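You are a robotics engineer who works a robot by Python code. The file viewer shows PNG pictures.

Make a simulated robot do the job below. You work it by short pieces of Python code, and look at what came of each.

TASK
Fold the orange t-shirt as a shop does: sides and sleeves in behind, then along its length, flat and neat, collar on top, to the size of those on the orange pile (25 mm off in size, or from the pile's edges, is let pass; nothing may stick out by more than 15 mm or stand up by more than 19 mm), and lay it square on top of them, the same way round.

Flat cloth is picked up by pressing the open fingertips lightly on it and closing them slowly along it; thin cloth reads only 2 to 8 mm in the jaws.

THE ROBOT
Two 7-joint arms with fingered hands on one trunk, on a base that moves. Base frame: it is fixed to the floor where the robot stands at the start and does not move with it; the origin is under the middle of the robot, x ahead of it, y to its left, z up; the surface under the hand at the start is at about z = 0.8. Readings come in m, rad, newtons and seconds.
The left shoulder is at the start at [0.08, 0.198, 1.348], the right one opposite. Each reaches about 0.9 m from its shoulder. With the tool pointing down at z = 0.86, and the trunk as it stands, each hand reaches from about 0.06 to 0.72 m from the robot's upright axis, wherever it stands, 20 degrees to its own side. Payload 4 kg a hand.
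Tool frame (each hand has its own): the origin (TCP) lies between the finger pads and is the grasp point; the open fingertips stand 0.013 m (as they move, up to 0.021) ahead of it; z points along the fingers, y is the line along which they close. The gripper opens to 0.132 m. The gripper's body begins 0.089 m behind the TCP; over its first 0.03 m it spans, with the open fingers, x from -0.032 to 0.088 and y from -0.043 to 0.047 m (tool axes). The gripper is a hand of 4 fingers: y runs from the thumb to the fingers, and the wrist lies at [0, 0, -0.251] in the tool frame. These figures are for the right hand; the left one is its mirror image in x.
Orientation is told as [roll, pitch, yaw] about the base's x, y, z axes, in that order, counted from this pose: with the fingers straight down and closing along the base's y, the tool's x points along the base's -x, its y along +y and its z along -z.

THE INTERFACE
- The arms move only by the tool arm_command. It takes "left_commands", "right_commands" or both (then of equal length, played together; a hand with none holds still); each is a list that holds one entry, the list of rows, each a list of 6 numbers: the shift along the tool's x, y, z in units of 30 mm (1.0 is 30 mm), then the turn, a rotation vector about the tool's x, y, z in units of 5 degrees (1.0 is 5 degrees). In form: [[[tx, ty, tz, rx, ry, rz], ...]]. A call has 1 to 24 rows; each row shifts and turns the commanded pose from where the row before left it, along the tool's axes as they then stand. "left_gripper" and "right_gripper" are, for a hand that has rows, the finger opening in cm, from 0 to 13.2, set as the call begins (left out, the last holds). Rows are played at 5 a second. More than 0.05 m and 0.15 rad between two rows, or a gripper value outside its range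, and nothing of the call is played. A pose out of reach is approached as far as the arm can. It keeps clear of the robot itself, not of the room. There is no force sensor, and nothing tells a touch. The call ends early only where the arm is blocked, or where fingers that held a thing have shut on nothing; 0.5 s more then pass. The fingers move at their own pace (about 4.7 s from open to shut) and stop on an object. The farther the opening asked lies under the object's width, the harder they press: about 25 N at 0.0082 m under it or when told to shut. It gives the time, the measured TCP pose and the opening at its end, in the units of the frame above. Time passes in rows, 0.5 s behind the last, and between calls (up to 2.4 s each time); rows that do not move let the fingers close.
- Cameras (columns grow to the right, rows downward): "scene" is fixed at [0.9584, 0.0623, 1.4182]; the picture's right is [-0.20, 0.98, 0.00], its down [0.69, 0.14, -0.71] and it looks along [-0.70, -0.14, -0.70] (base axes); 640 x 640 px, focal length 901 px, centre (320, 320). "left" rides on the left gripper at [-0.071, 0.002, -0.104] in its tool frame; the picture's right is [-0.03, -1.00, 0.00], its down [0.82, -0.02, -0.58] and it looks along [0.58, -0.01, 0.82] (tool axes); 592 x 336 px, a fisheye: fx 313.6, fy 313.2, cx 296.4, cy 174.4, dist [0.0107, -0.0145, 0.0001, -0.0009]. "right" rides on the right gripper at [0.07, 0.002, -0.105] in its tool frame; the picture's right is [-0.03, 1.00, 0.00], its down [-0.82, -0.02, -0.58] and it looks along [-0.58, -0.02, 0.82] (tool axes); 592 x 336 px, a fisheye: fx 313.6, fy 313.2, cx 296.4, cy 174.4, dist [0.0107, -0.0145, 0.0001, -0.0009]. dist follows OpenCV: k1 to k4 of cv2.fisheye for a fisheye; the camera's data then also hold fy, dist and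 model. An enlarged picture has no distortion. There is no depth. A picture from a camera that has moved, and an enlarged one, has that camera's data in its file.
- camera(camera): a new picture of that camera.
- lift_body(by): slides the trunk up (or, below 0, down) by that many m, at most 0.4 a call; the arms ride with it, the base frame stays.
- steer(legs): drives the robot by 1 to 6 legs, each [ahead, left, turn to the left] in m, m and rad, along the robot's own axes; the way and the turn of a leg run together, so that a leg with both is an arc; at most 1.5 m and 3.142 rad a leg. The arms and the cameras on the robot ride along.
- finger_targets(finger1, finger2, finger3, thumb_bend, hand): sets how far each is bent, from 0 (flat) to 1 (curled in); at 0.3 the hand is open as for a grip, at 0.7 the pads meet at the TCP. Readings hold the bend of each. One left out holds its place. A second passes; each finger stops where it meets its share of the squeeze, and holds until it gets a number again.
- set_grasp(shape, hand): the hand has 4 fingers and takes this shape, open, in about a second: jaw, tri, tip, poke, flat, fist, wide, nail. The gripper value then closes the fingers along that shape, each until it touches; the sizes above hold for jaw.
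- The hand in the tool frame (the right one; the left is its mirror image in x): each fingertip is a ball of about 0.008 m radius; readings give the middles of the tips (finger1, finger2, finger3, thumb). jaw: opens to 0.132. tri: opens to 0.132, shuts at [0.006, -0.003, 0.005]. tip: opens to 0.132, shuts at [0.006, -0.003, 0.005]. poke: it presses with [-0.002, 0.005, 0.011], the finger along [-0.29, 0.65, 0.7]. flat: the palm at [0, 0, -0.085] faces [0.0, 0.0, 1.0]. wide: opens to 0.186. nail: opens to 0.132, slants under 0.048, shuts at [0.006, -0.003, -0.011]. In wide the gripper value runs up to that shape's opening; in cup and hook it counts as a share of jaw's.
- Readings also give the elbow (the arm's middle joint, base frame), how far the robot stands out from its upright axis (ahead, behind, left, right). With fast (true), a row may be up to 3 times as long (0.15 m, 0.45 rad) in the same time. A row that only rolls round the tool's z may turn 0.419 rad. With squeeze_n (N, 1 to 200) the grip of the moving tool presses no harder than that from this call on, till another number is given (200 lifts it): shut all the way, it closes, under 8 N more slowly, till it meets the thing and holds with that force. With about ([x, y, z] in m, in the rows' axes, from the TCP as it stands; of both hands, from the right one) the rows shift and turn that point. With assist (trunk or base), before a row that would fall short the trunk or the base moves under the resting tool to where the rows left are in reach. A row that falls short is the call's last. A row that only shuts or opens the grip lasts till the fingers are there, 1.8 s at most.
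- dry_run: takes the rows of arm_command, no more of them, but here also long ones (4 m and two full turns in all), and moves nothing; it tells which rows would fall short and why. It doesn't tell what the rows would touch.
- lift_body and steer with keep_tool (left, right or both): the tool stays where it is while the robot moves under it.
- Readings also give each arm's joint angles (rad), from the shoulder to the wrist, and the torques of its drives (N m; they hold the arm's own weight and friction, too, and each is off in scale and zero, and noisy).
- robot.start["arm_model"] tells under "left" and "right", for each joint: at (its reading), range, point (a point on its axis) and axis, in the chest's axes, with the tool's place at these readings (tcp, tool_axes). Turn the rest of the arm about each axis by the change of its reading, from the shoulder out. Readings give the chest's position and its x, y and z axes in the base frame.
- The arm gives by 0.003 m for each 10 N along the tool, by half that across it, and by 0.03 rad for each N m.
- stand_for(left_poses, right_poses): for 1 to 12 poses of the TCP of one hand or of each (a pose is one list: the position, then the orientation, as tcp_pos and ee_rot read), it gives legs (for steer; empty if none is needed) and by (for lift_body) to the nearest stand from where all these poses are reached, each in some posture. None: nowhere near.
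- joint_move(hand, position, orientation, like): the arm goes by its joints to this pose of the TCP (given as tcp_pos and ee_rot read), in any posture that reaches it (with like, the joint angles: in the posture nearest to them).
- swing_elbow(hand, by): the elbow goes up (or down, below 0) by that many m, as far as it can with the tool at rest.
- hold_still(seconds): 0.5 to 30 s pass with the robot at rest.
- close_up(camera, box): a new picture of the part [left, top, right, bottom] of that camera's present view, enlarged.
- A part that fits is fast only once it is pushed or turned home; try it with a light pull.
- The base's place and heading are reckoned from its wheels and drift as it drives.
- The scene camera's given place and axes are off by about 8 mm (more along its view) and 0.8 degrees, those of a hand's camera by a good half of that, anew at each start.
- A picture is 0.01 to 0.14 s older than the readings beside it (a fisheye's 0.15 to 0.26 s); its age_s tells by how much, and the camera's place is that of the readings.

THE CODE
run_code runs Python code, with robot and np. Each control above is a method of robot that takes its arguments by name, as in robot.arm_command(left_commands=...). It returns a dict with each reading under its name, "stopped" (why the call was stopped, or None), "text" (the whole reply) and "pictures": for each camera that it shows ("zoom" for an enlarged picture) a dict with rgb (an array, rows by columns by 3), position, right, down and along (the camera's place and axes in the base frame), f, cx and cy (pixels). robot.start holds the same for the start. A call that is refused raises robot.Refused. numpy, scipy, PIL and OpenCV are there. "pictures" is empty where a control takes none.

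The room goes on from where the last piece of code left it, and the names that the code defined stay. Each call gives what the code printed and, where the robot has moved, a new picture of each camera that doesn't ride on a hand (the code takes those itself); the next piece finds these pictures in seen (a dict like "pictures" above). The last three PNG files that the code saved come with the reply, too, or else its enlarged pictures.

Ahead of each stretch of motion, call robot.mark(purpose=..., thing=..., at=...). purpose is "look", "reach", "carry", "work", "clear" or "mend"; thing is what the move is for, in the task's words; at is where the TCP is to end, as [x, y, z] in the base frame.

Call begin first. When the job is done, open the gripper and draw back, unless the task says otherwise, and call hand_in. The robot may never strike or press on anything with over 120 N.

Request:
begin()

```text
The code runs in /workdir/runs/start0.
time: 0.0
left_tcp_pos: [0.3825, 0.0697, 0.9996]
left_ee_rot: [-0.002, 0.0, 0.002]
left_finger_gap: 0.132
left_shape: jaw
left_bend: [0.3, 0.3, 0.3, 0.3]
left_fingertips: [[-0.0181, 0.074, 0.005], [0.0186, 0.0741, 0.0053], [0.0181, -0.0736, 0.0053], [-0.0178, -0.0741, 0.005]]
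left_joint angles: [-0.4, -0.738, 1.618, 1.166, 1.911, 2.793, -2.402]
left_joint torques: [0.2, 5.29, 12.34, 5.83, 0.01, 0.05, 0.04]
left_elbow: [0.116, 0.182, 1.144]
right_tcp_pos: [0.3292, -0.206, 0.999]
right_ee_rot: [0.002, 0.0, 0.002]
right_finger_gap: 0.132
right_shape: jaw
right_bend: [0.3, 0.3, 0.3, 0.3]
right_fingertips: [[0.017, 0.0743, 0.0046], [-0.0177, 0.0741, 0.0049], [-0.0173, -0.0742, 0.0058], [0.018, -0.0746, 0.0053]]
right_joint angles: [0.033, -1.089, 1.581, 1.567, 1.848, 2.861, 0.243]
right_joint torques: [0.09, 2.32, 11.11, 5.23, 0.03, 0.03, -0.24]
right_elbow: [0.042, -0.196, 1.139]
trunk travel left (down, up): [-0.757, 0.083]
robot x, y, heading: [-0.0021, 0.0006, 0.002]
stands out: [0.48, 0.28, 0.32, 0.29]
chest position: [0.0011, -0.0003, 1.3478]
chest axes: [[1.0, 0.0, -0.0008], [0.0, 1.0, 0.0002], [0.0008, -0.0002, 1.0]]
at 0 s; pictures: scene
```

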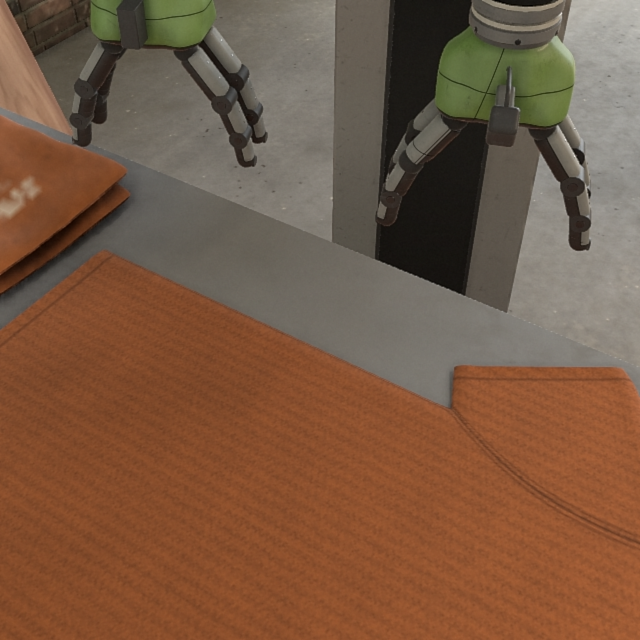

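```python
from PIL import Image
import cv2, json
print({k:(v if k not in('pictures','text') else None) for k,v in robot.start.items()})
P={}
for c in ['left','right','scene']:
    r=robot.camera(camera=c); p=r['pictures'][c]; P[c]=p
    print(c,{k:v for k,v in p.items() if k!='rgb'})
    Image.fromarray(p['rgb']).resize((p['rgb'].shape[1]*2,p['rgb'].shape[0]*2),Image.LANCZOS).save(c+'.png')
```

```text
{'stopped': None, 'text': None, 'time': 0.0, 'left_tcp_pos': [0.3825, 0.0697, 0.9996], 'left_ee_rot': [-0.002, 0.0, 0.002], 'left_finger_gap': 0.132, 'left_shape': 'jaw', 'left_bend': [0.3, 0.3, 0.3, 0.3], 'left_fingertips': [[-0.0181, 0.074, 0.005], [0.0186, 0.0741, 0.0053], [0.0181, -0.0736, 0.0053], [-0.0178, -0.0741, 0.005]], 'left_joint angles': [-0.4, -0.738, 1.618, 1.166, 1.911, 2.793, -2.402], 'left_joint torques': [0.2, 5.29, 12.34, 5.83, 0.01, 0.05, 0.04], 'left_elbow': [0.116, 0.182, 1.144], 'right_tcp_pos': [0.3292, -0.206, 0.999], 'right_ee_rot': [0.002, 0.0, 0.002], 'right_finger_gap': 0.132, 'right_shape': 'jaw', 'right_bend': [0.3, 0.3, 0.3, 0.3], 'right_fingertips': [[0.017, 0.0743, 0.0046], [-0.0177, 0.0741, 0.0049], [-0.0173, -0.0742, 0.0058], [0.018, -0.0746, 0.0053]], 'right_joint angles': [0.033, -1.089, 1.581, 1.567, 1.848, 2.861, 0.243], 'right_joint torques': [0.09, 2.32, 11.11, 5.23, 0.03, 0.03, -0.24], 'right_elbow': [0.042, -0.196, 1.139], 'trunk travel left (down, up)': [-0.757, 0.083], 'robot x, y, heading': [-0.0021, 0.0006, 0.002], 'stands out': [0.48, 0.28, 0.32, 0.29], 'chest position': [0.0011, -0.0003, 1.3478], 'chest axes': [[1.0, 0.0, -0.0008], [0.0, 1.0, 0.0002], [0.0008, -0.0002, 1.0]], 'pictures': None, 'arm_model': {'left': {'at': [-0.39968, -0.73915, 1.6174, 1.16623, 1.91061, 2.79253, -2.40105], 'range': [[-1.8675, 1.8675], [-1.15192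, 2.16421], [-0.45379, 1.65806], [0.03491, 2.56563], [-2.86234, 2.86234], [-2.86234, 2.86234], [-3.00197, 3.00197]], 'point': [[0.0788, 0.1979, 0.1002], [0.0789, 0.1978, 0.0002], [-0.0252, 0.2418, -0.1241], [0.1151, 0.1826, -0.2034], [0.2103, 0.1424, -0.1909], [0.3803, 0.0706, -0.096], [0.3804, 0.0704, -0.166]], 'axis': [[-0.0008, 0.0002, 1.0], [-0.389, -0.9212, -0.0001], [-0.389, -0.9212, -0.0001], [-0.389, -0.9212, -0.0001], [-0.8194, 0.3461, -0.457], [-0.6413, 0.584, 0.4977], [-0.0023, 0.0018, 1.0]], 'slides': [False, False, False, False, False, False, False], 'tcp': [0.3809, 0.0701, -0.3474], 'tool_axes': [[-1.0, -0.0016, -0.0023], [-0.0016, 1.0, -0.0018], [0.0023, -0.0018, -1.0]]}, 'right': {'at': [0.03368, -1.08943, 1.58162, 1.56818, 1.84795, 2.85972, 0.24173], 'range': [[-1.8675, 1.8675], [-1.15192, 2.16421], [-0.45379, 1.65806], [0.03491, 2.56563], [-2.86234, 2.86234], [-2.86234, 2.86234], [-3.00197, 3.00197]], 'point': [[0.0788, -0.1972, 0.1003], [0.0789, -0.1972, 0.0002], [-0.0698, -0.1922, -0.0776], [0.0413, -0.196, -0.2085], [0.1444, -0.1995, -0.1943], [0.3273, -0.2056, -0.0966], [0.3274, -0.2056, -0.1666]], 'axis': [[0.0008, -0.0002, -1.0], [-0.0338, -0.9994, 0.0002], [-0.0338, -0.9994, 0.0002], [-0.0338, -0.9994, 0.0002], [0.8817, -0.0297, 0.4709], [0.841, 0.2085, -0.4993], [0.001, 0.0004, -1.0]], 'slides': [False, False, False, False, False, False, False], 'tcp': [0.3275, -0.2055, -0.3479], 'tool_axes': [[-1.0, -0.0012, -0.001], [-0.0012, 1.0, 0.0004], [0.001, 0.0004, -1.0]]}}}
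left {'position': array([0.4537, 0.0715, 1.1041]), 'right': array([ 2.810e-02, -9.996e-01,  7.000e-04]), 'down': array([-0.8156, -0.0225,  0.5782]), 'along': array([-0.578 , -0.0169, -0.8159]), 'f': 313.6, 'cx': 296.4, 'cy': 174.4, 'fy': 313.2, 'dist': array([ 0.0107, -0.0145,  0.0001, -0.0009]), 'model': 'fisheye', 'age_s': 0.181}
right {'position': array([ 0.2593, -0.2045,  1.1041]), 'right': array([0.0231, 0.9997, 0.0013]), 'down': array([ 0.8173, -0.0196,  0.5759]), 'along': array([ 0.5758, -0.0122, -0.8175]), 'f': 313.6, 'cx': 296.4, 'cy': 174.4, 'fy': 313.2, 'dist': array([ 0.0107, -0.0145,  0.0001, -0.0009]), 'model': 'fisheye', 'age_s': 0.185}
scene {'position': array([0.9584, 0.0623, 1.4182]), 'right': array([-0.1997,  0.9799,  0.    ]), 'down': array([ 0.6864,  0.1399, -0.7136]), 'along': array([-0.6992, -0.1425, -0.7006]), 'f': 900.7, 'cx': 320.0, 'cy': 320.0, 'age_s': 0.09}
at 0 s; pictures: left.png, right.png, scene.png
```

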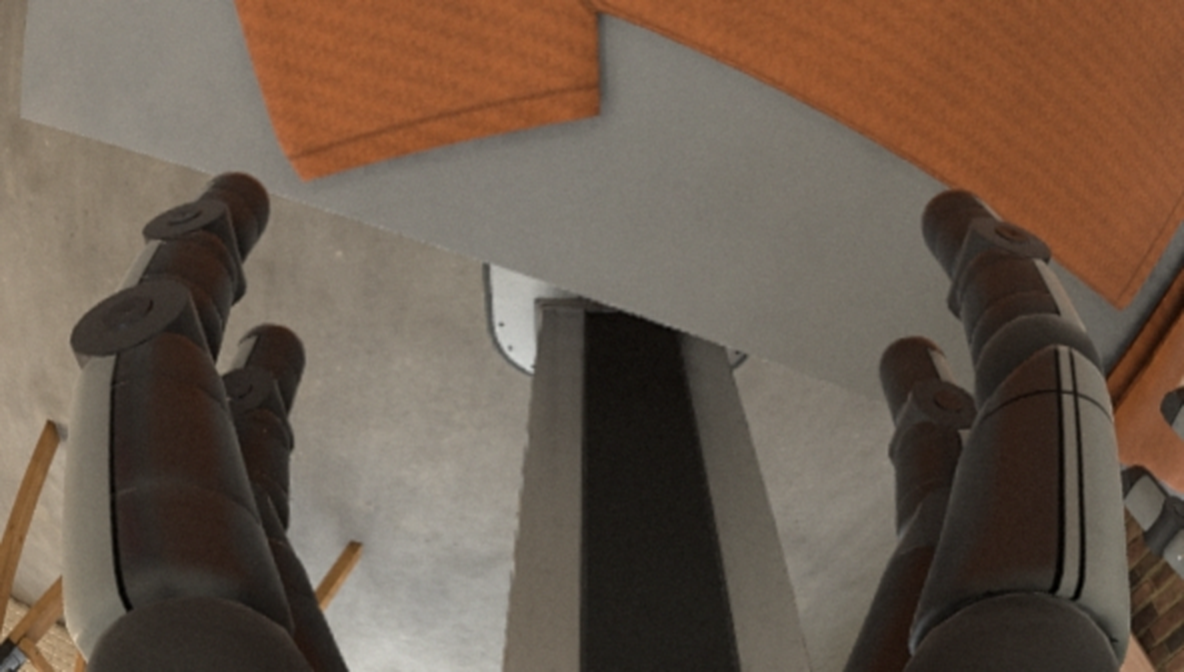

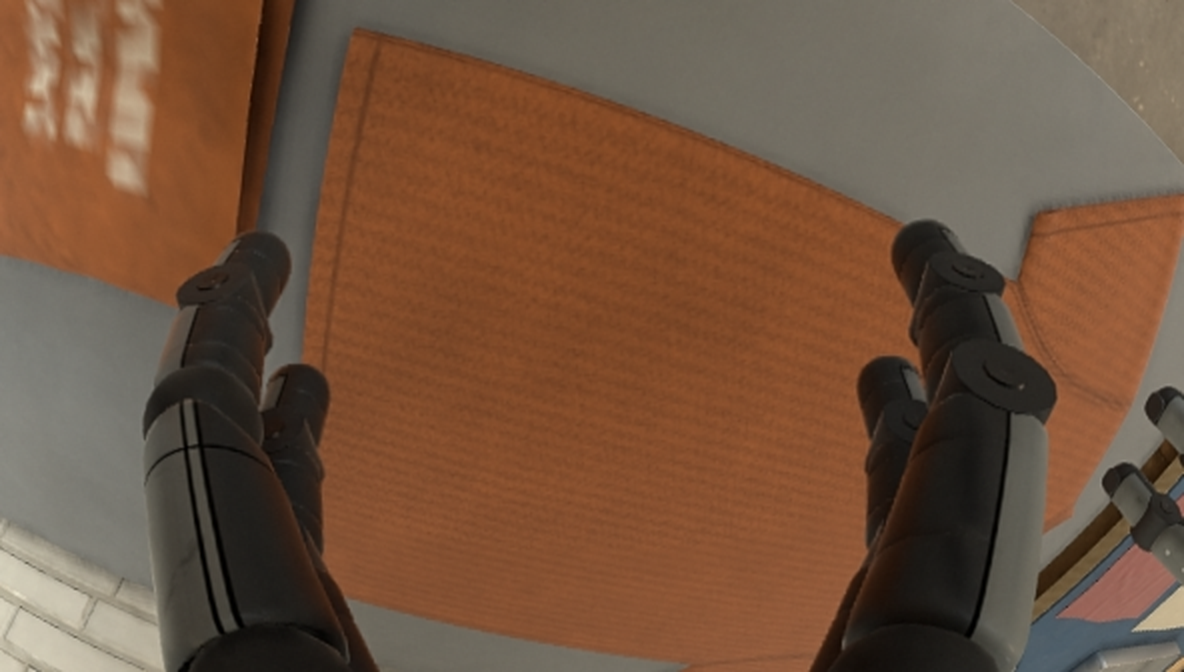

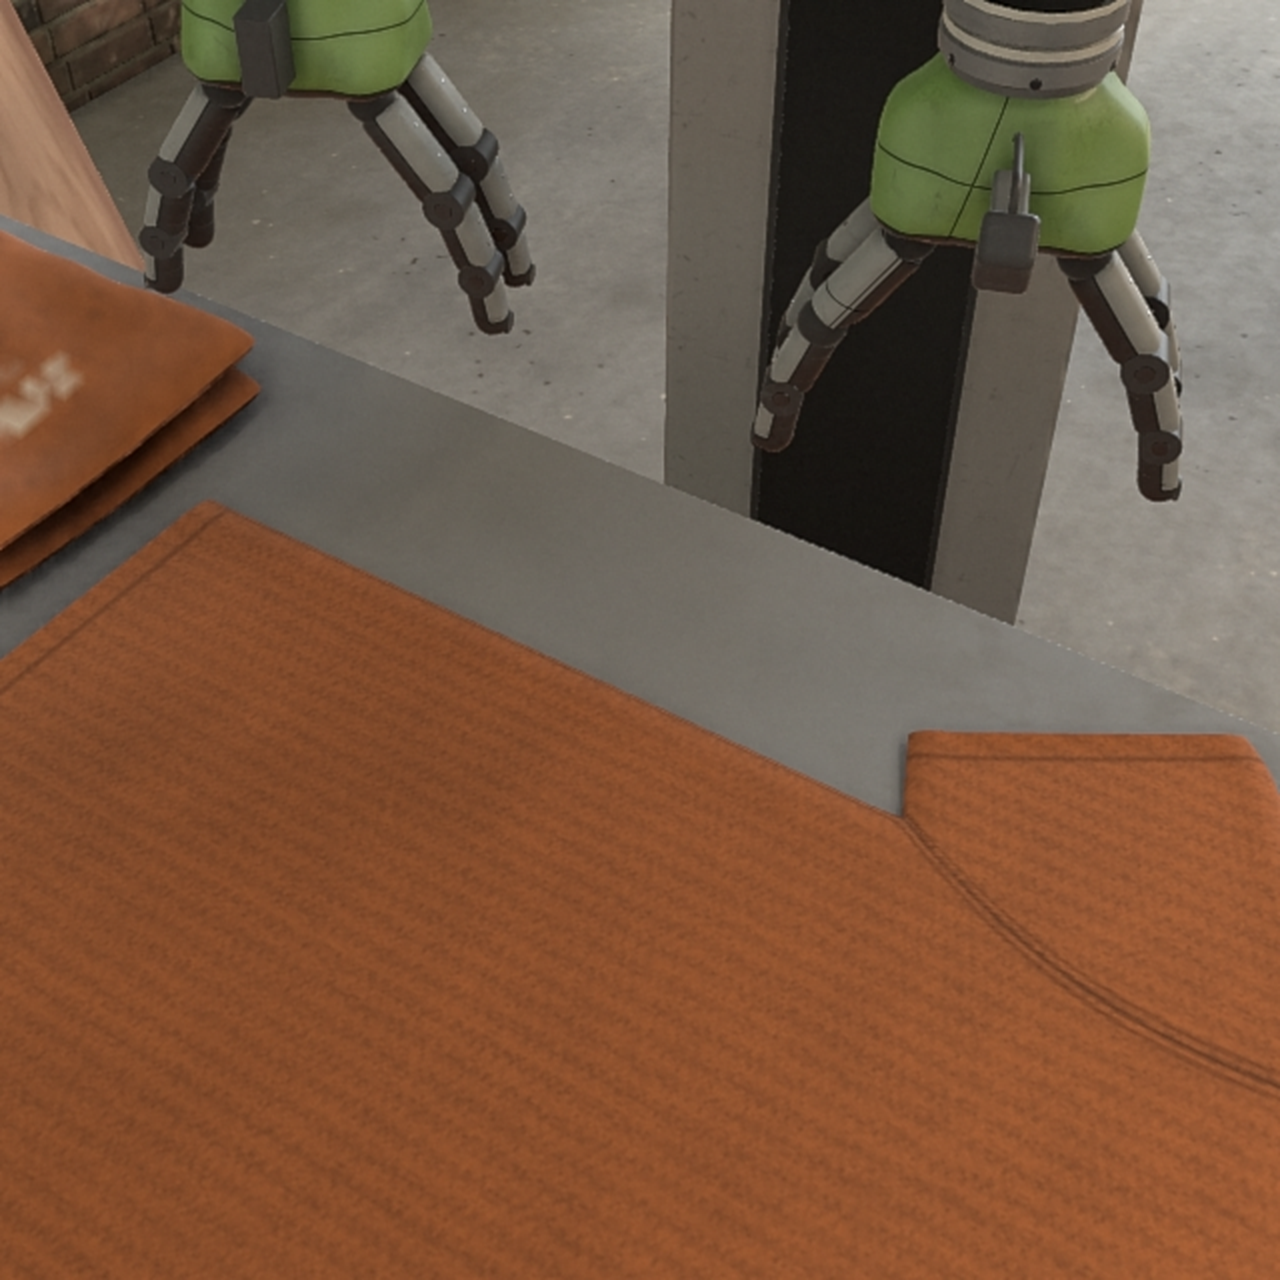

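```python
from PIL import ImageDraw
def proj(p,X):
    X=np.asarray(X,float); d=X-p['position']
    x=d@p['right']; y=d@p['down']; z=d@p['along']
    if p.get('model')=='fisheye':
        r=np.hypot(x,y); th=np.arctan2(r,z); k=p['dist']
        td=th*(1+k[0]*th**2+k[1]*th**4+k[2]*th**6+k[3]*th**8)
        s=td/np.maximum(r,1e-9)
        u=p['f']*x*s+p['cx']; v=p.get('fy',p['f'])*y*s+p['cy']
        ok=th<1.35
    else:
        u=p['f']*x/z+p['cx']; v=p['f']*y/z+p['cy']; ok=z>0
    return np.stack([np.where(ok,u,-1e4),np.where(ok,v,-1e4)],-1)
def ray(p,u,v):
    a=(u-p['cx'])/p['f']; b=(v-p['cy'])/p.get('fy',p['f'])
    if p.get('model')=='fisheye':
        td=np.hypot(a,b); th=td; k=p['dist']
        for i in range(30): th=td/(1+k[0]*th**2+k[1]*th**4+k[2]*th**6+k[3]*th**8)
        s=np.sin(th)/max(td,1e-9); d=a*s*p['right']+b*s*p['down']+np.cos(th)*p['along']
    else: d=a*p['right']+b*p['down']+p['along']
    return d/np.linalg.norm(d)
def onz(p,u,v,z=0.8):
    d=ray(p,u,v); return p['position']+d*(z-p['position'][2])/d[2]
def tri(obs):
    A=np.zeros((3,3)); b=np.zeros(3)
    for p,u,v in obs:
        d=ray(p,u,v); M=np.eye(3)-np.outer(d,d); A+=M; b+=M@p['position']
    X=np.linalg.solve(A,b)
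    return X,[np.linalg.norm(np.cross(X-p['position'],ray(p,u,v))) for p,u,v in obs]
def ortho(p,z=0.8,xr=(0.15,1.15),yr=(-0.8,0.6),res=0.001,grid=True,name=None):
    xs=np.arange(xr[1],xr[0],-res); ys=np.arange(yr[1],yr[0],-res)
    X,Y=np.meshgrid(xs,ys,indexing='ij')
    uv=proj(p,np.stack([X,Y,np.full_like(X,z)],-1)).astype(np.float32)
    im=cv2.remap(p['rgb'],uv[...,0],uv[...,1],cv2.INTER_CUBIC,borderValue=0)
    im=Image.fromarray(im)
    if grid:
        d=ImageDraw.Draw(im,'RGBA')
        for x in np.arange(np.ceil(xr[0]*10)/10,xr[1],0.1):
            r=(xr[1]-x)/res; d.line([(0,r),(im.size[0],r)],fill=(0,255,255,70)); d.text((2,r),'x%.1f'%x,fill=(255,255,0,255))
        for y in np.arange(np.ceil(yr[0]*10)/10,yr[1],0.1):
            c=(yr[1]-y)/res; d.line([(c,0),(c,im.size[1])],fill=(0,255,255,70)); d.text((c+2,2),'y%.1f'%y,fill=(255,255,0,255))
    if name: im.save(name)
    return im
for c in P: ortho(P[c],name='o_'+c+'.png')
P0=dict(P)
print(tri([(P['scene'],104.5,250),(P['right'],178,14),(P['left'],561,154)]))
print(tri([(P['scene'],454.5,366),(P['right'],517,107),(P['left'],299.5,57)]))
print(tri([(P['scene'],451,408.5),(P['right'],509,140),(P['left'],300,6)]))
```

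```text
(array([ 0.28511894, -0.31518735,  0.80458698]), [np.float64(0.007438063880309527), np.float64(0.0054204218281897806), np.float64(0.007678610592046204)])
(array([0.37826389, 0.06787529, 0.79938318]), [np.float64(0.0040535600318474104), np.float64(0.0024617195179966684), np.float64(0.0017788711035682907)])
(array([0.42781954, 0.0701753 , 0.79781688]), [np.float64(0.003348139968867982), np.float64(0.0009860027951204635), np.float64(0.0033043098173960914)])
at 0 s; pictures: o_left.png, o_right.png, o_scene.png
```

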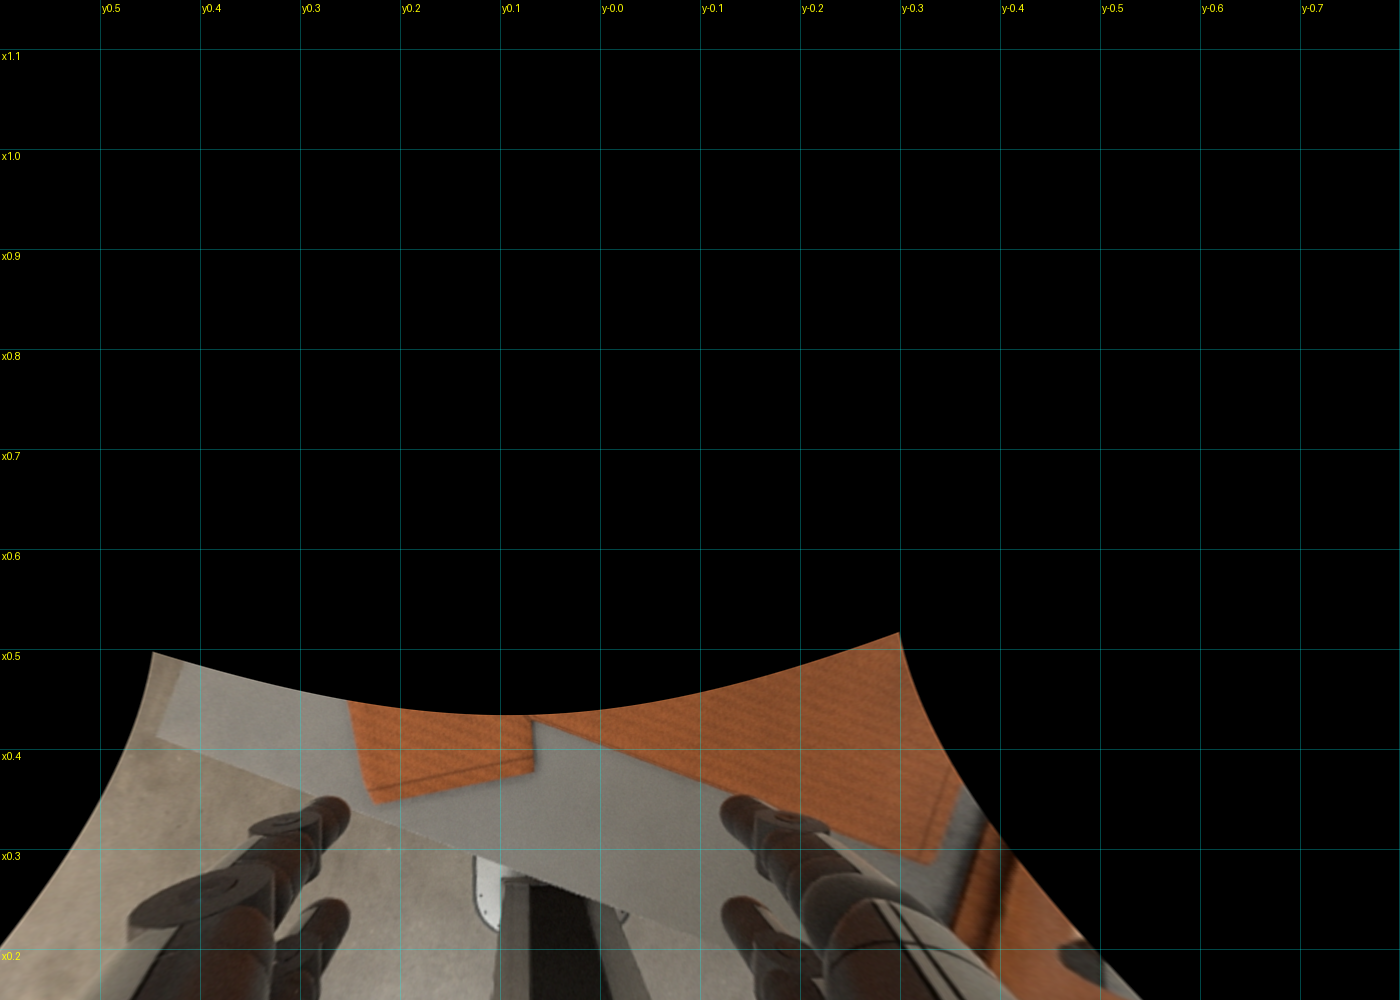

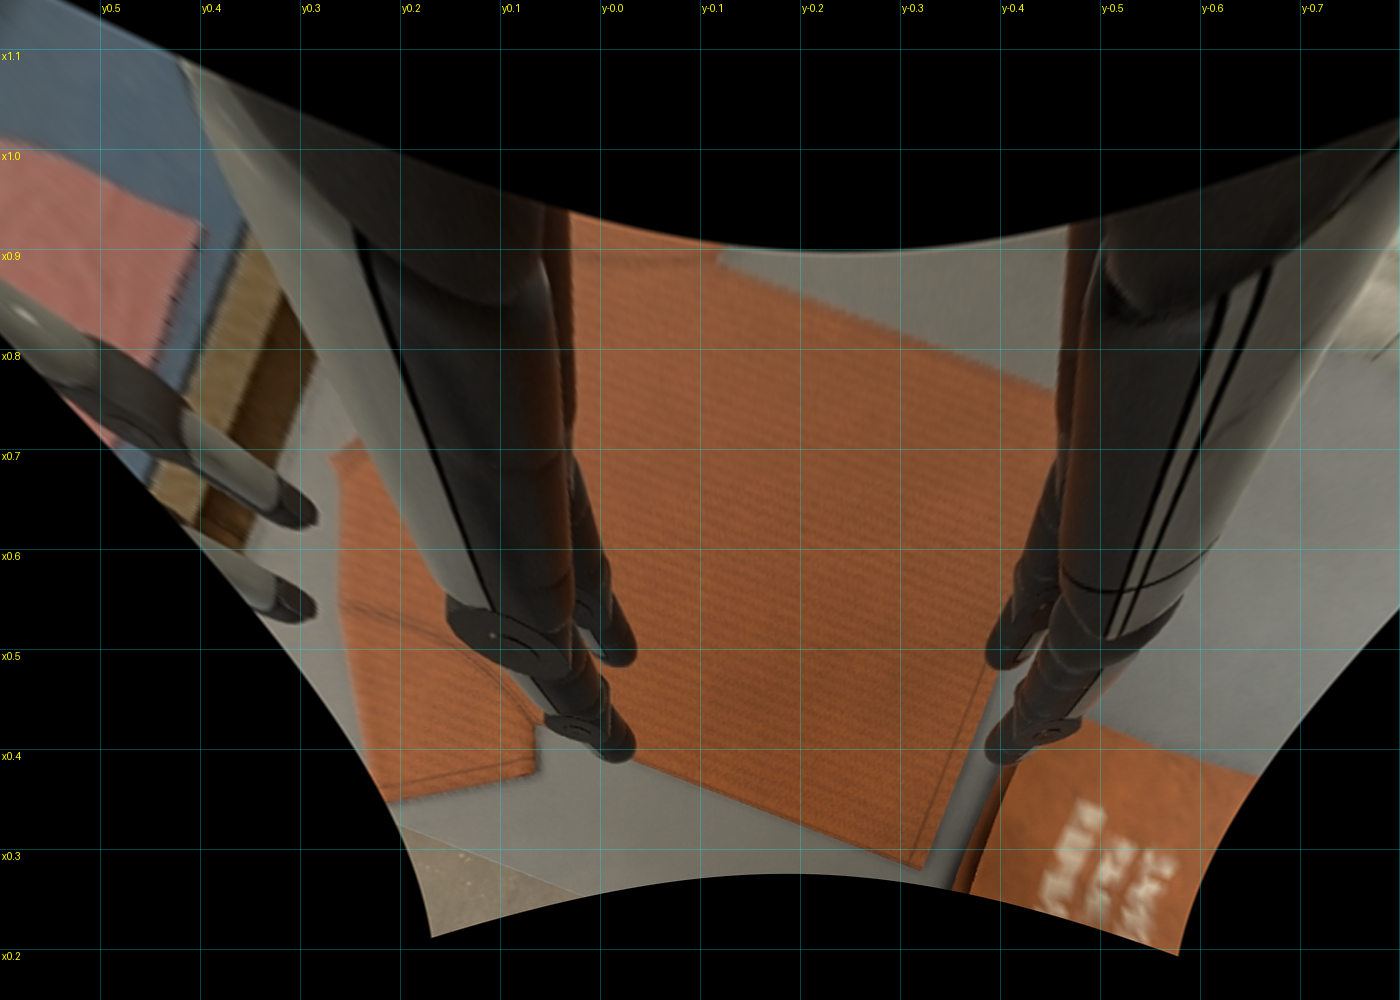

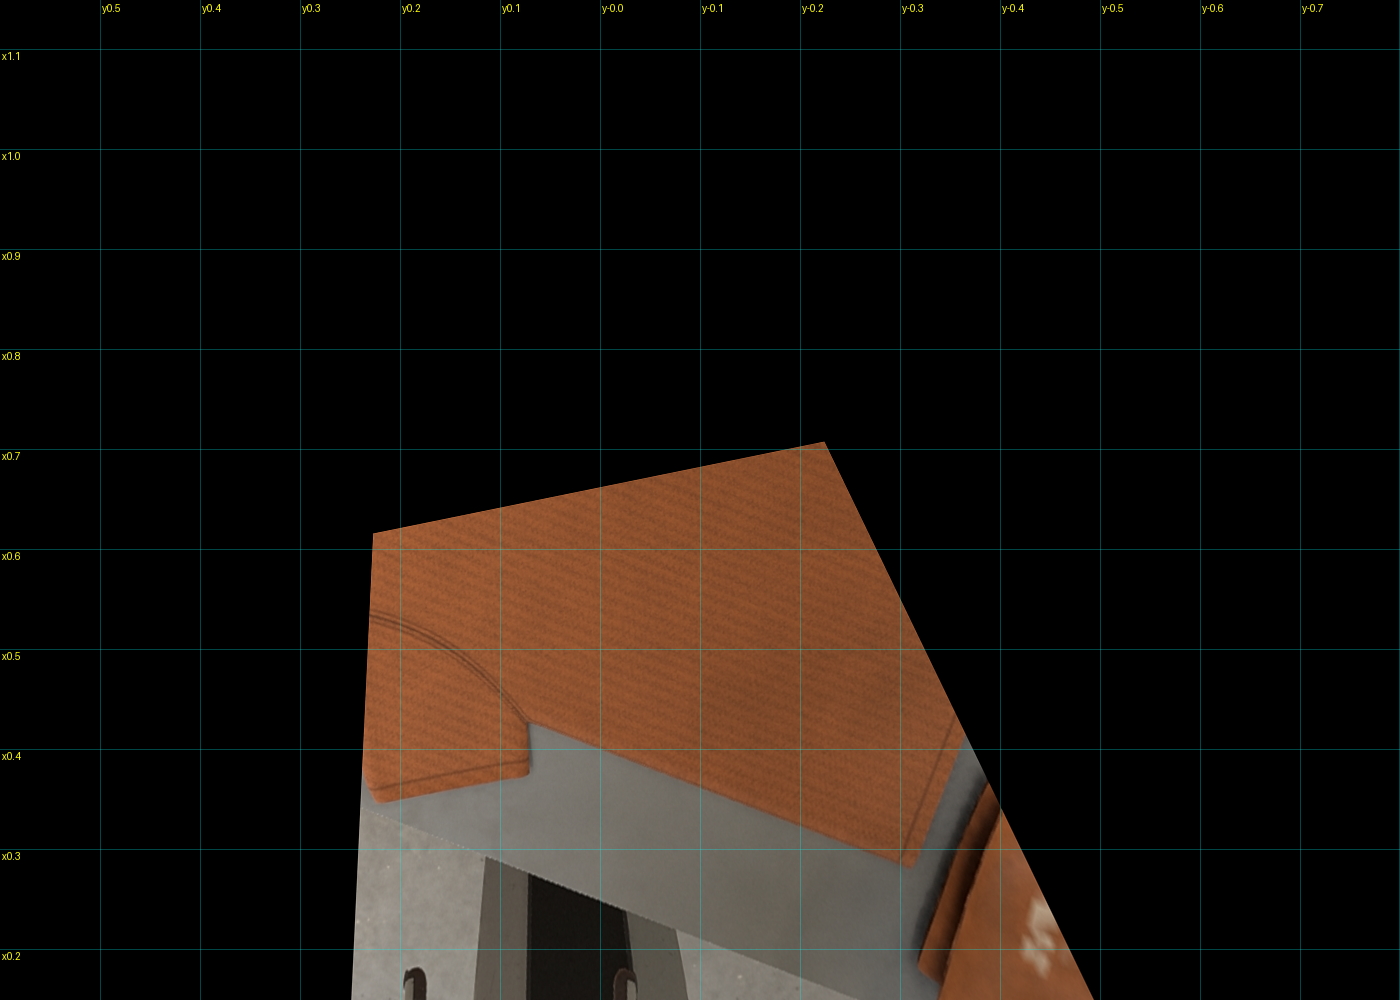

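```python
from scipy.spatial.transform import Rotation as Rot
from scipy.optimize import least_squares
np.set_printoptions(precision=4,suppress=True,linewidth=160)
def vline(obs):
    A=np.zeros((2,2));b=np.zeros(2)
    for p,u,v in obs:
        d=ray(p,u,v)[:2]; d/=np.linalg.norm(d); M=np.eye(2)-np.outer(d,d);A+=M;b+=M@p['position'][:2]
    return np.linalg.solve(A,b)
print('col y+',vline([(P0['scene'],515,270),(P0['left'],258,250)]))
print('col y-',vline([(P0['scene'],333,200),(P0['left'],387,250)]))
print('black y+',vline([(P0['scene'],470,250),(P0['left'],291,250)]))
print('black y-',vline([(P0['scene'],379,200),(P0['left'],356,250)]))
for nm,p,u,v in [('tl corner',P0['left'],11,59),('edge',P0['left'],243,131),('edge',P0['left'],430,195),('edge s',P0['scene'],333,242),('edge s',P0['scene'],620,358),('edge s',P0['scene'],5,110),('far edge',P0['right'],5,261),('far edge',P0['right'],75,294)]:
    print(nm,onz(p,u,v))
AM=robot.start['arm_model']
def fk(hand,q,full=False):
    m=AM[hand]; R=np.eye(3); t=np.zeros(3); pts=[]
    for i in range(7):
        a=np.array(m['axis'][i]); a/=np.linalg.norm(a); pt=np.array(m['point'][i])
        pts.append(R@pt+t)
        Ri=Rot.from_rotvec(a*(q[i]-m['at'][i])).as_matrix()
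        t=t+R@(pt-Ri@pt); R=R@Ri
    T=np.array(m['tool_axes']).T
    return (R@np.array(m['tcp'])+t, R@T)+((np.array(pts),) if full else ())
R0=np.diag([-1.,1,-1])
def rpy2R(e): return Rot.from_euler('xyz',e).as_matrix()@R0
def R2rpy(R): return Rot.from_matrix(R@R0.T).as_euler('xyz')
def ik(hand,pos,R,q0=None):
    m=AM[hand]; lo,hi=np.array(m['range']).T
    q0=np.clip(np.array(m['at']) if q0 is None else q0,lo+0.021,hi-0.021)
    def f(q):
        p,Rq=fk(hand,q); return np.r_[p-pos,0.3*Rot.from_matrix(Rq@R.T).as_rotvec(),1e-4*(q-q0)]
    s=least_squares(f,q0,bounds=(lo+0.02,hi-0.02),max_nfev=100)
    return s.x,np.linalg.norm(s.fun[:6])
for h,sg in(('left',1),('right',-1)):
  for dz in (-0.54,-0.44,-0.34,-0.25):
    out=[]
    for tilt in (0,15,30,45):
        q=None;best=0
        for x in np.arange(0.4,1.0,0.01):
            q,e=ik(h,np.array([x,sg*0.25,dz]),rpy2R([0,-np.radians(tilt),0]),q)
            if e<1e-3: best=x
            elif x>0.6: break
        out.append(round(best,2))
    print(h,dz,out)
```

```text
col y+ [-0.1373  0.1492]
col y- [ 0.0152 -0.1124]
black y+ [0.2995 0.0705]
black y- [ 0.0187 -0.0511]
tl corner [0.4125 0.4421 0.8   ]
edge [0.2951 0.1254 0.8   ]
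edge [ 0.2095 -0.1137  0.8   ]
edge s [ 0.2214 -0.0736  0.8   ]
edge s [0.3351 0.2229 0.8   ]
edge s [ 0.0449 -0.5369  0.8   ]
far edge [ 0.7251 -0.9552  0.8   ]
far edge [ 0.8027 -0.7332  0.8   ]
left -0.54 [np.float64(0.65), np.float64(0.71), np.float64(0.67), 0]
left -0.44 [np.float64(0.69), np.float64(0.75), np.float64(0.79), 0]
left -0.34 [np.float64(0.71), np.float64(0.78), np.float64(0.83), np.float64(0.8)]
left -0.25 [np.float64(0.72), np.float64(0.79), np.float64(0.84), np.float64(0.86)]
right -0.54 [np.float64(0.65), np.float64(0.71), np.float64(0.67), 0]
right -0.44 [np.float64(0.69), np.float64(0.75), np.float64(0.78), 0]
right -0.34 [np.float64(0.71), np.float64(0.78), np.float64(0.83), np.float64(0.8)]
right -0.25 [np.float64(0.72), np.float64(0.78), np.float64(0.84), np.float64(0.86)]
at 0 s; pictures: none, as the robot has not moved
```

```python
TH=np.radians(-20.2)
RT=Rot.from_euler('z',TH).as_matrix()   # table axes (u ahead, v left) in base
def T2B(p): return RT@np.asarray(p,float)
def B2T(p): return RT.T@np.asarray(p,float)
def camT(p):
    q=dict(p)
    for k in('position','right','down','along'): q[k]=RT.T@np.asarray(p[k])
    return q
def Rt(yaw=0,tu=0,tv=0):
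    # tool down, yawed in the table frame, then fingers leaned toward +u by tu and toward +v by tv (deg)
    return Rot.from_euler('x',tv,degrees=True).as_matrix()@Rot.from_euler('y',-tu,degrees=True).as_matrix()@Rot.from_euler('z',yaw,degrees=True).as_matrix()@R0
S=dict(robot.start)
def upd(r):
    for k,v in r.items():
        if k not in('pictures','text'): S[k]=v
    if r.get('stopped'): print('STOPPED',r['stopped'])
    return r
def meas(h): return B2T(S[h+'_tcp_pos']), RT.T@rpy2R(S[h+'_ee_rot'])
CMD={h:meas(h) for h in('left','right')}
def sync():
    for h in CMD: CMD[h]=meas(h)
def rows_from(p0,Ra,poses):
    rows=[]
    for p,R in poses:
        rows.append([float(x) for x in np.r_[Ra.T@(np.asarray(p)-p0)/0.03,Rot.from_matrix(Ra.T@R).as_rotvec()/np.radians(5)]]); p0=np.asarray(p,float); Ra=R
    return rows
def slerp(Ra,Rb,t): return Ra@Rot.from_rotvec(t*Rot.from_matrix(Ra.T@Rb).as_rotvec()).as_matrix()
def ease(t,a=0.5): return (1-a)*t+a*(0.5-0.5*np.cos(np.pi*t))
def line(a,b,n,e=0.5): return [(np.asarray(a[0])+(np.asarray(b[0])-a[0])*ease(i/n,e),slerp(a[1],b[1],ease(i/n,e))) for i in range(1,n+1)]
def bez(a,c,b,n,e=0.5):
    o=[]
    for i in range(1,n+1):
        t=ease(i/n,e); o.append(((1-t)**2*np.asarray(a[0])+2*t*(1-t)*np.asarray(c)+t*t*np.asarray(b[0]),slerp(a[1],b[1],t)))
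    return o
def show():
    for h in('left','right'):
        p,R=meas(h); print(h,'T',p,'err',(p-CMD[h][0])*1000,'rot err',np.degrees(Rot.from_matrix(R@CMD[h][1].T).as_rotvec()).round(2),'gap',S[h+'_finger_gap'],'q',S[h+'_joint angles'],'tq',S[h+'_joint torques'])
    b=S['robot x, y, heading']; print('t',S['time'],'base T',B2T([b[0],b[1],0])[:2],round(np.degrees(b[2]-TH),2),'chest z',S['chest position'][2])
def play(left=None,right=None,lg=None,rg=None,dry=False,quiet=False,**kw):
    a={}
    for h,ps,g in(('left',left,lg),('right',right,rg)):
        if ps is not None:
            rows=rows_from(*CMD[h],ps); a[h+'_commands']=[rows]
            if g is not None and not dry: a[h+'_gripper']=g
    if dry:
        r=robot.dry_run(**a); print(r['text']); return r
    r=upd(robot.arm_command(**a,**kw))
    for h,ps in(('left',left),('right',right)):
        if ps is not None: CMD[h]=(np.asarray(ps[-1][0],float),ps[-1][1])
    if not quiet: show()
    return r
def leg_to(u,v,hd):
    b=S['robot x, y, heading']; d=T2B([u,v,0])[:2]-np.array(b[:2]); th=TH+np.radians(hd)-b[2]
    a=b[2]+th/2; c,s=np.cos(a),np.sin(a); k=np.sinc(th/2/np.pi)
    return [float((c*d[0]+s*d[1])/k),float((-s*d[0]+c*d[1])/k),float(th)]
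def snap(c,name=None,sc=2):
    p=camT(robot.camera(camera=c)['pictures'][c])
    if name: Image.fromarray(p['rgb']).resize((p['rgb'].shape[1]*sc,p['rgb'].shape[0]*sc),Image.LANCZOS).save(name)
    return p
def mark(purpose,thing,atT): robot.mark(purpose=purpose,thing=thing,at=[round(float(x),4) for x in T2B(atT)])
def ikT(h,p,R,stand,cz,q0=None):
    Rb=Rot.from_euler('z',stand[2],degrees=True).as_matrix()
    return ik(h,Rb.T@(np.asarray(p)-[stand[0],stand[1],cz]),Rb.T@R,q0)
A0={c:camT(P0[c]) for c in P0}
for nm,c,u,v in [('hem near','scene',104.5,250),('hem near','right',178,14),('hem near','left',561,154),('armpit','scene',451,408.5),('cuff low','scene',454.5,366),('cuff top','scene',622,367),('cuff top','left',153,90),('shoulder','right',562,204),('neck','right',535,259),('far armpit','right',341,331)]:
    print(nm,c,onz(A0[c],u,v,0.801))
st=(0.06,0.07,0)
for h,p,R in [('right',[0.27,-0.38,1.15],Rt(0)),('right',[0.30,-0.38,1.15],Rt(0,-10)),('right',[0.40,-0.17,0.82],Rt(90)),('right',[0.58,-0.17,0.83],Rt(90,-30)),('left',[0.30,0.31,0.82],Rt(90)),('left',[0.49,0.31,1.0],Rt(90,-15)),('left',[0.68,0.31,0.83],Rt(90,-30)),('left',[0.68,0.31,0.83],Rt(90,-15))]:
    for cz in(1.348,1.25):
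        q,e=ikT(h,p,R,st,cz); print(h,p,cz,q.round(2),round(e,4))
```

```text
hem near scene [ 0.3733 -0.1916  0.801 ]
hem near right [ 0.3733 -0.2024  0.801 ]
hem near left [ 0.3828 -0.2087  0.801 ]
armpit scene [0.3775 0.217  0.801 ]
cuff low scene [0.3294 0.1974 0.801 ]
cuff top scene [0.2487 0.3302 0.801 ]
cuff top left [0.2481 0.329  0.801 ]
shoulder right [0.4262 0.4264 0.801 ]
neck right [0.5587 0.4939 0.801 ]
far armpit right [0.8701 0.1881 0.801 ]
right [0.27, -0.38, 1.15] 1.348 [ 1.09 -1.13  1.64  1.8   1.86  2.84 -0.8 ] 0.1019
right [0.27, -0.38, 1.15] 1.25 [ 1.09 -1.13  1.64  1.96  1.86  2.84 -0.8 ] 0.1688
right [0.3, -0.38, 1.15] 1.348 [ 0.9  -1.01  1.64  1.62  1.67  2.84 -0.74] 0.1236
right [0.3, -0.38, 1.15] 1.25 [ 0.91 -1.13  1.64  1.91  1.65  2.84 -0.79] 0.1895
right [0.4, -0.17, 0.82] 1.348 [ 0.16 -0.9   1.23  1.27  2.5   1.96 -0.8 ] 0.0
right [0.4, -0.17, 0.82] 1.25 [ 0.16 -1.08  1.54  1.34  2.32  2.26 -0.98] 0.0
right [0.58, -0.17, 0.83] 1.348 [ 0.08  0.9   0.02  0.35  2.29  2.26 -0.89] 0.0
right [0.58, -0.17, 0.83] 1.25 [ 0.08  0.6   0.73  0.16  1.95  2.71 -1.24] 0.0
left [0.3, 0.31, 0.82] 1.348 [ 0.26 -0.95  0.72  1.89  2.46  2.04 -0.94] 0.0
left [0.3, 0.31, 0.82] 1.25 [ 0.26 -0.98  0.84  2.12  2.08  2.59 -1.31] 0.0
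left [0.49, 0.31, 1.0] 1.348 [ 0.1  -0.29  1.64  0.47  1.83  2.84 -1.39] 0.0256
left [0.49, 0.31, 1.0] 1.25 [ 0.1   0.12  1.64  0.05  1.83  2.84 -1.39] 0.0889
left [0.68, 0.31, 0.83] 1.348 [ 0.06  1.15 -0.21  0.33  2.43  2.02 -0.74] 0.0657
left [0.68, 0.31, 0.83] 1.25 [ 0.06  1.28 -0.21  0.33  2.25  2.33 -0.92] 0.0396
left [0.68, 0.31, 0.83] 1.348 [ 0.07  1.14 -0.21  0.33  2.56  1.8  -0.63] 0.0156
left [0.68, 0.31, 0.83] 1.25 [ 0.07  0.94  0.17  0.46  2.27  2.31 -0.92] 0.0
at 0 s; pictures: none, as the robot has not moved
```

```python
def ikm(h,p,R):
    best=(None,9)
    for q0 in (None,np.array([0,0.6,0.6,0.3,2,2.5,0.]),np.array([0,-0.6,0.8,1.5,2.3,2.,0.])):
        if q0 is not None: q0[6]=AM[h]['at'][6]
        q,e=ik(h,p,R,q0)
        if e<best[1]: best=(q,e)
        if e<1e-3: break
    return best
xs=np.arange(0.1,0.86,0.05)
for tilt in(-30,-15,0,20,45):
    print('tilt',tilt,' x from 0.10 step .05')
    for dz in np.arange(-0.1,-0.66,-0.05):
        print('%5.2f '%dz+''.join('#' if ikm('right',np.array([x,-0.197,dz]),rpy2R([0,-np.radians(tilt),0]))[1]<1e-3 else '.' for x in xs))
```

```text
tilt -30  x from 0.10 step .05
-0.10 ................
-0.15 ................
-0.20 ................
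-0.25 ................
-0.30 ................
-0.35 ................
-0.40 ........##......
-0.45 .....#####......
-0.50 ..#######.......
-0.55 #########.......
-0.60 ########........
-0.65 #######.........
tilt -15  x from 0.10 step .05
-0.10 ................
-0.15 ...........#....
-0.20 ...........#....
-0.25 ...........#....
-0.30 .........###....
-0.35 ........####....
-0.40 ......#####.....
-0.45 #.#########.....
-0.50 ###########.....
-0.55 ##########......
-0.60 ##########......
-0.65 #########.......
tilt 0  x from 0.10 step .05
-0.10 ............#...
-0.15 ...........##...
-0.20 ..........###...
-0.25 .........####...
-0.30 ........#####...
-0.35 .....########...
-0.40 ..###########...
-0.45 .###########....
-0.50 ############....
-0.55 ############....
-0.60 ###########.....
-0.65 ##########......
tilt 20  x from 0.10 step .05
-0.10 ..........####..
-0.15 ..........#####.
-0.20 .........######.
-0.25 .....##########.
-0.30 ....###########.
-0.35 ....###########.
-0.40 ...###########..
-0.45 ...###########..
-0.50 ..############..
-0.55 .############...
-0.60 ..##########....
-0.65 ....#######.....
tilt 45  x from 0.10 step .05
-0.10 .....###########
-0.15 .....###########
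-0.20 .....###########
-0.25 .....###########
-0.30 .....###########
-0.35 .....###########
-0.40 .....##########.
-0.45 ...#..########..
-0.50 ...#....###.....
-0.55 ...#............
-0.60 .#.#............
-0.65 ..######........
at 0 s; pictures: none, as the robot has not moved
```

```python
CAM={'right':dict(pos=[0.07,0.002,-0.105]),'left':dict(pos=[-0.071,0.002,-0.104])}
for h in CAM:
    p,R=meas(h); c=A0[h]
    CAM[h]=dict(position=R.T@(c['position']-p),right=R.T@c['right'],down=R.T@c['down'],along=R.T@c['along'])
def vcam(h,p,R):
    c=dict(A0[h]); c['position']=np.asarray(p)+R@CAM[h]['position']
    for k in('right','down','along'): c[k]=R@CAM[h][k]
    return c
st=(0.13,0.07,0)
pile=np.array([[0.27,-0.23,0.83],[0.56,-0.23,0.83],[0.56,-0.6,0.83],[0.27,-0.6,0.83]])
res=[]
for u in(0.45,0.52):
  for v in(-0.45,-0.52,-0.58):
    for z in(1.05,1.1,1.15):
      for tu in(0,15):
        for tv in(-30,-40):
            p=np.array([u,v,z]);R=Rt(90,tu,tv)
            uv=proj(vcam('right',p,R),pile)
            if uv[:,1].min()<0 or uv[:,1].max()>336: continue
            q,e=ikT('right',p,R,st,1.348)
            if e<1e-3: print(p,tu,tv,uv.round().tolist(),q.round(2))
for h,p,R in [('right',[0.40,-0.17,0.82],Rt(90)),('right',[0.58,-0.17,0.83],Rt(90,-30)),('left',[0.30,0.31,0.82],Rt(90)),('left',[0.30,0.31,0.92],Rt(90)),('left',[0.49,0.31,1.0],Rt(90,0)),('left',[0.68,0.31,0.83],Rt(90,-25)),('left',[0.68,0.31,0.83],Rt(90,-15))]:
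    q,e=ikT(h,p,R,st,1.348); print(h,p,q.round(2),round(e,4))
```

```text
[ 0.45 -0.45  1.05] 0 -30 [[436.0, 318.0], [218.0, 327.0], [203.0, 30.0], [443.0, 31.0]] [ 0.69 -0.8   1.64  1.25  1.99  2.15 -1.57]
[ 0.45 -0.45  1.1 ] 0 -30 [[424.0, 301.0], [226.0, 309.0], [214.0, 43.0], [428.0, 43.0]] [ 0.69 -0.68  1.64  1.3   1.8   2.41 -1.81]
[ 0.45 -0.45  1.1 ] 15 -30 [[448.0, 328.0], [252.0, 296.0], [277.0, 36.0], [493.0, 59.0]] [ 0.85 -0.9   1.64  1.52  2.31  2.09 -1.68]
[ 0.45 -0.45  1.15] 0 -30 [[413.0, 288.0], [233.0, 294.0], [223.0, 53.0], [416.0, 52.0]] [ 0.69 -0.52  1.64  1.3   1.5   2.75 -2.16]
[ 0.45 -0.45  1.15] 0 -40 [[418.0, 328.0], [230.0, 335.0], [226.0, 93.0], [413.0, 91.0]] [ 0.59 -0.69  1.64  1.42  1.65  2.39 -1.82]
[ 0.45 -0.45  1.15] 15 -30 [[442.0, 312.0], [263.0, 283.0], [287.0, 47.0], [481.0, 68.0]] [ 0.85 -0.72  1.64  1.53  2.1   2.4  -1.91]
[ 0.45 -0.52  1.15] 0 -30 [[409.0, 323.0], [237.0, 330.0], [223.0, 99.0], [419.0, 97.0]] [ 0.84 -0.33  1.64  1.04  1.81  2.48 -2.  ]
[ 0.52 -0.45  1.05] 0 -30 [[480.0, 310.0], [271.0, 329.0], [261.0, 25.0], [489.0, 38.0]] [ 0.56 -0.54  1.64  0.94  1.96  2.15 -1.45]
[ 0.52 -0.45  1.1 ] 0 -30 [[464.0, 295.0], [274.0, 310.0], [266.0, 39.0], [471.0, 48.0]] [ 0.56 -0.43  1.64  0.99  1.8   2.37 -1.66]
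[ 0.52 -0.45  1.1 ] 15 -30 [[491.0, 330.0], [298.0, 306.0], [328.0, 38.0], [538.0, 69.0]] [ 0.69 -0.67  1.64  1.26  2.22  2.08 -1.54]
[ 0.52 -0.45  1.15] 0 -30 [[451.0, 283.0], [276.0, 294.0], [270.0, 50.0], [456.0, 56.0]] [ 0.56 -0.3   1.64  0.99  1.58  2.62 -1.92]
[ 0.52 -0.45  1.15] 15 -30 [[482.0, 314.0], [305.0, 292.0], [333.0, 49.0], [523.0, 77.0]] [ 0.69 -0.52  1.64  1.27  2.06  2.33 -1.74]
[ 0.52 -0.52  1.15] 0 -30 [[445.0, 318.0], [278.0, 331.0], [270.0, 97.0], [459.0, 99.0]] [ 0.71 -0.13  1.64  0.73  1.86  2.36 -1.78]
right [0.4, -0.17, 0.82] [ 0.22 -1.11  1.13  1.55  2.52  1.92 -0.84] 0.0
right [0.58, -0.17, 0.83] [ 0.09  0.24  0.77  0.41  2.08  2.54 -1.11] 0.0
left [0.3, 0.31, 0.82] [ 0.43 -1.06  0.5   2.14  2.52  1.92 -1.06] 0.0
left [0.3, 0.31, 0.92] [ 0.43 -1.05  0.52  2.45  2.17  2.48 -1.4 ] 0.0
left [0.49, 0.31, 1.0] [ 0.15 -0.94  1.62  1.38  1.86  2.84 -1.43] 0.0
left [0.68, 0.31, 0.83] [ 0.07  1.1  -0.21  0.33  2.43  2.04 -0.75] 0.0006
left [0.68, 0.31, 0.83] [ 0.08  0.5   0.41  0.6   2.33  2.22 -0.87] 0.0
at 0 s; pictures: none, as the robot has not moved
```

```python
leg=leg_to(0.13,0.07,0); print(leg)
mark('reach','orange t-shirt',[0.515,0.14,1.0])
r=upd(robot.steer(legs=[leg])); print(r['text']); sync(); show()
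A1={c:snap(c,c+'.png') for c in('left','right')}
```

```text
[0.14322862834540737, 0.04599319057080548, -0.35455650890285456]
time: 2.0
left_tcp_pos: [0.5331, -0.0451, 0.9989]
left_ee_rot: [0.0, 0.002, -0.351]
left_finger_gap: 0.132
left_shape: jaw
left_bend: [0.3, 0.3, 0.3, 0.3]
left_fingertips: [[-0.0181, 0.074, 0.005], [0.0186, 0.0741, 0.0053], [0.0181, -0.0736, 0.0053], [-0.0178, -0.0741, 0.005]]
left_joint angles: [-0.398, -0.74, 1.618, 1.164, 1.911, 2.793, -2.402]
left_joint torques: [-0.04, 4.9, 12.55, 5.86, 0.04, 0.12, -0.03]
left_elbow: [0.321, 0.153, 1.144]
right_tcp_pos: [0.388, -0.2858, 0.9985]
right_ee_rot: [0.002, 0.004, -0.351]
right_finger_gap: 0.132
right_shape: jaw
right_bend: [0.3, 0.3, 0.3, 0.3]
right_fingertips: [[0.017, 0.0743, 0.0046], [-0.0177, 0.0741, 0.0049], [-0.0173, -0.0742, 0.0058], [0.018, -0.0746, 0.0053]]
right_joint angles: [0.033, -1.089, 1.583, 1.566, 1.847, 2.861, 0.241]
right_joint torques: [0.14, 1.85, 11.11, 5.19, 0.01, 0.05, -0.26]
right_elbow: [0.121, -0.177, 1.139]
trunk travel left (down, up): [-0.757, 0.083]
robot x, y, heading: [0.1525, 0.0233, -0.352]
stands out: [0.48, 0.28, 0.32, 0.29]
chest position: [0.1514, 0.0204, 1.3477]
chest axes: [[0.9385, -0.3454, -0.0023], [0.3454, 0.9385, 0.0003], [0.002, -0.0011, 1.0]]
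left T [0.5159 0.1418 0.9989] err [0. 0. 0.] rot err [0. 0. 0.] gap 0.132 q [-0.398, -0.74, 1.618, 1.164, 1.911, 2.793, -2.402] tq [-0.04, 4.9, 12.55, 5.86, 0.04, 0.12, -0.03]
right T [ 0.4628 -0.1342  0.9985] err [0. 0. 0.] rot err [0. 0. 0.] gap 0.132 q [0.033, -1.089, 1.583, 1.566, 1.847, 2.861, 0.241] tq [0.14, 1.85, 11.11, 5.19, 0.01, 0.05, -0.26]
t 2.0 base T [0.1351 0.0745] 0.03 chest z 1.3477
at 2 s; pictures: scene, left.png, right.png
```

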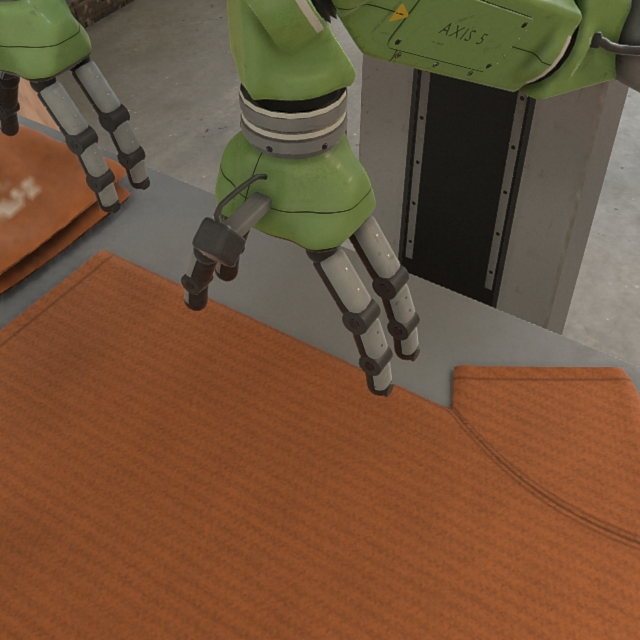

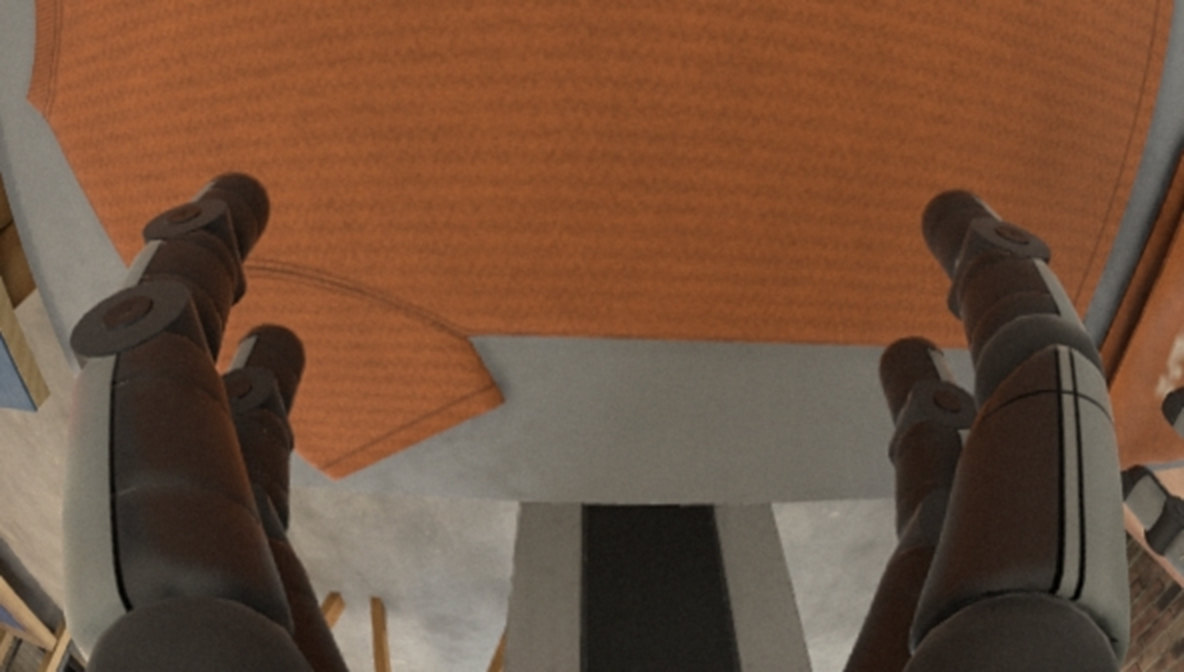

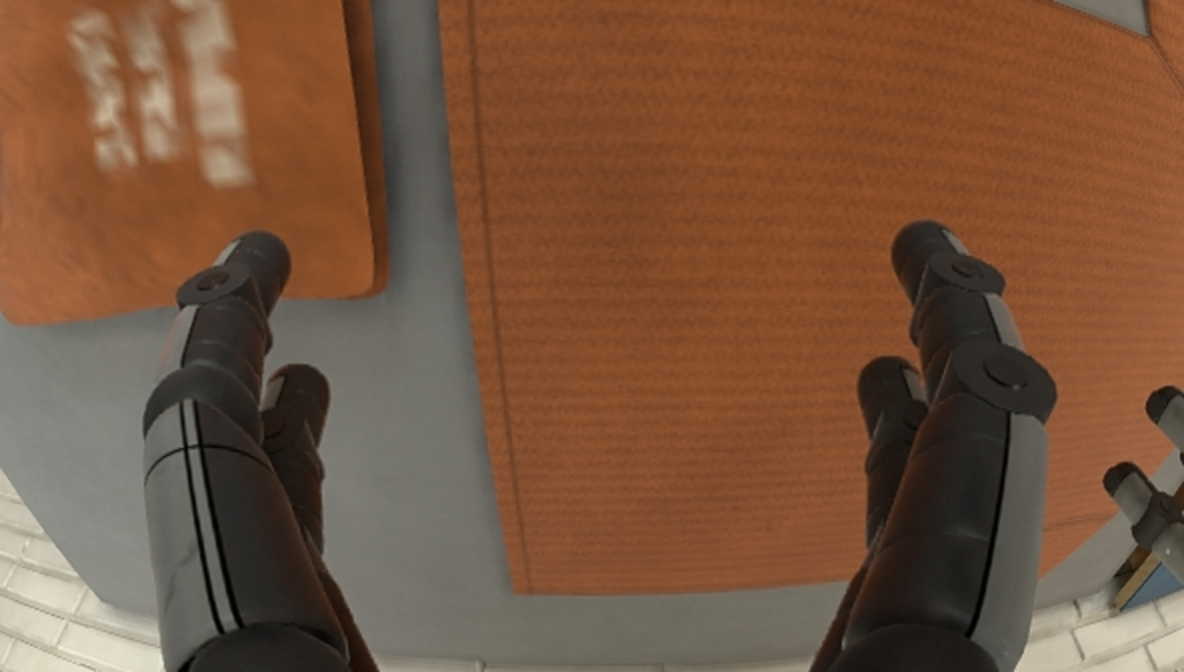

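```python
A1['scene']=camT(seen['scene'])
for c in('left','right'): ortho(A1[c],z=0.801,xr=(0.15,1.15),yr=(-0.8,0.65),name='o_'+c+'.png')
```

```text
at 2 s; pictures: o_left.png, o_right.png
```

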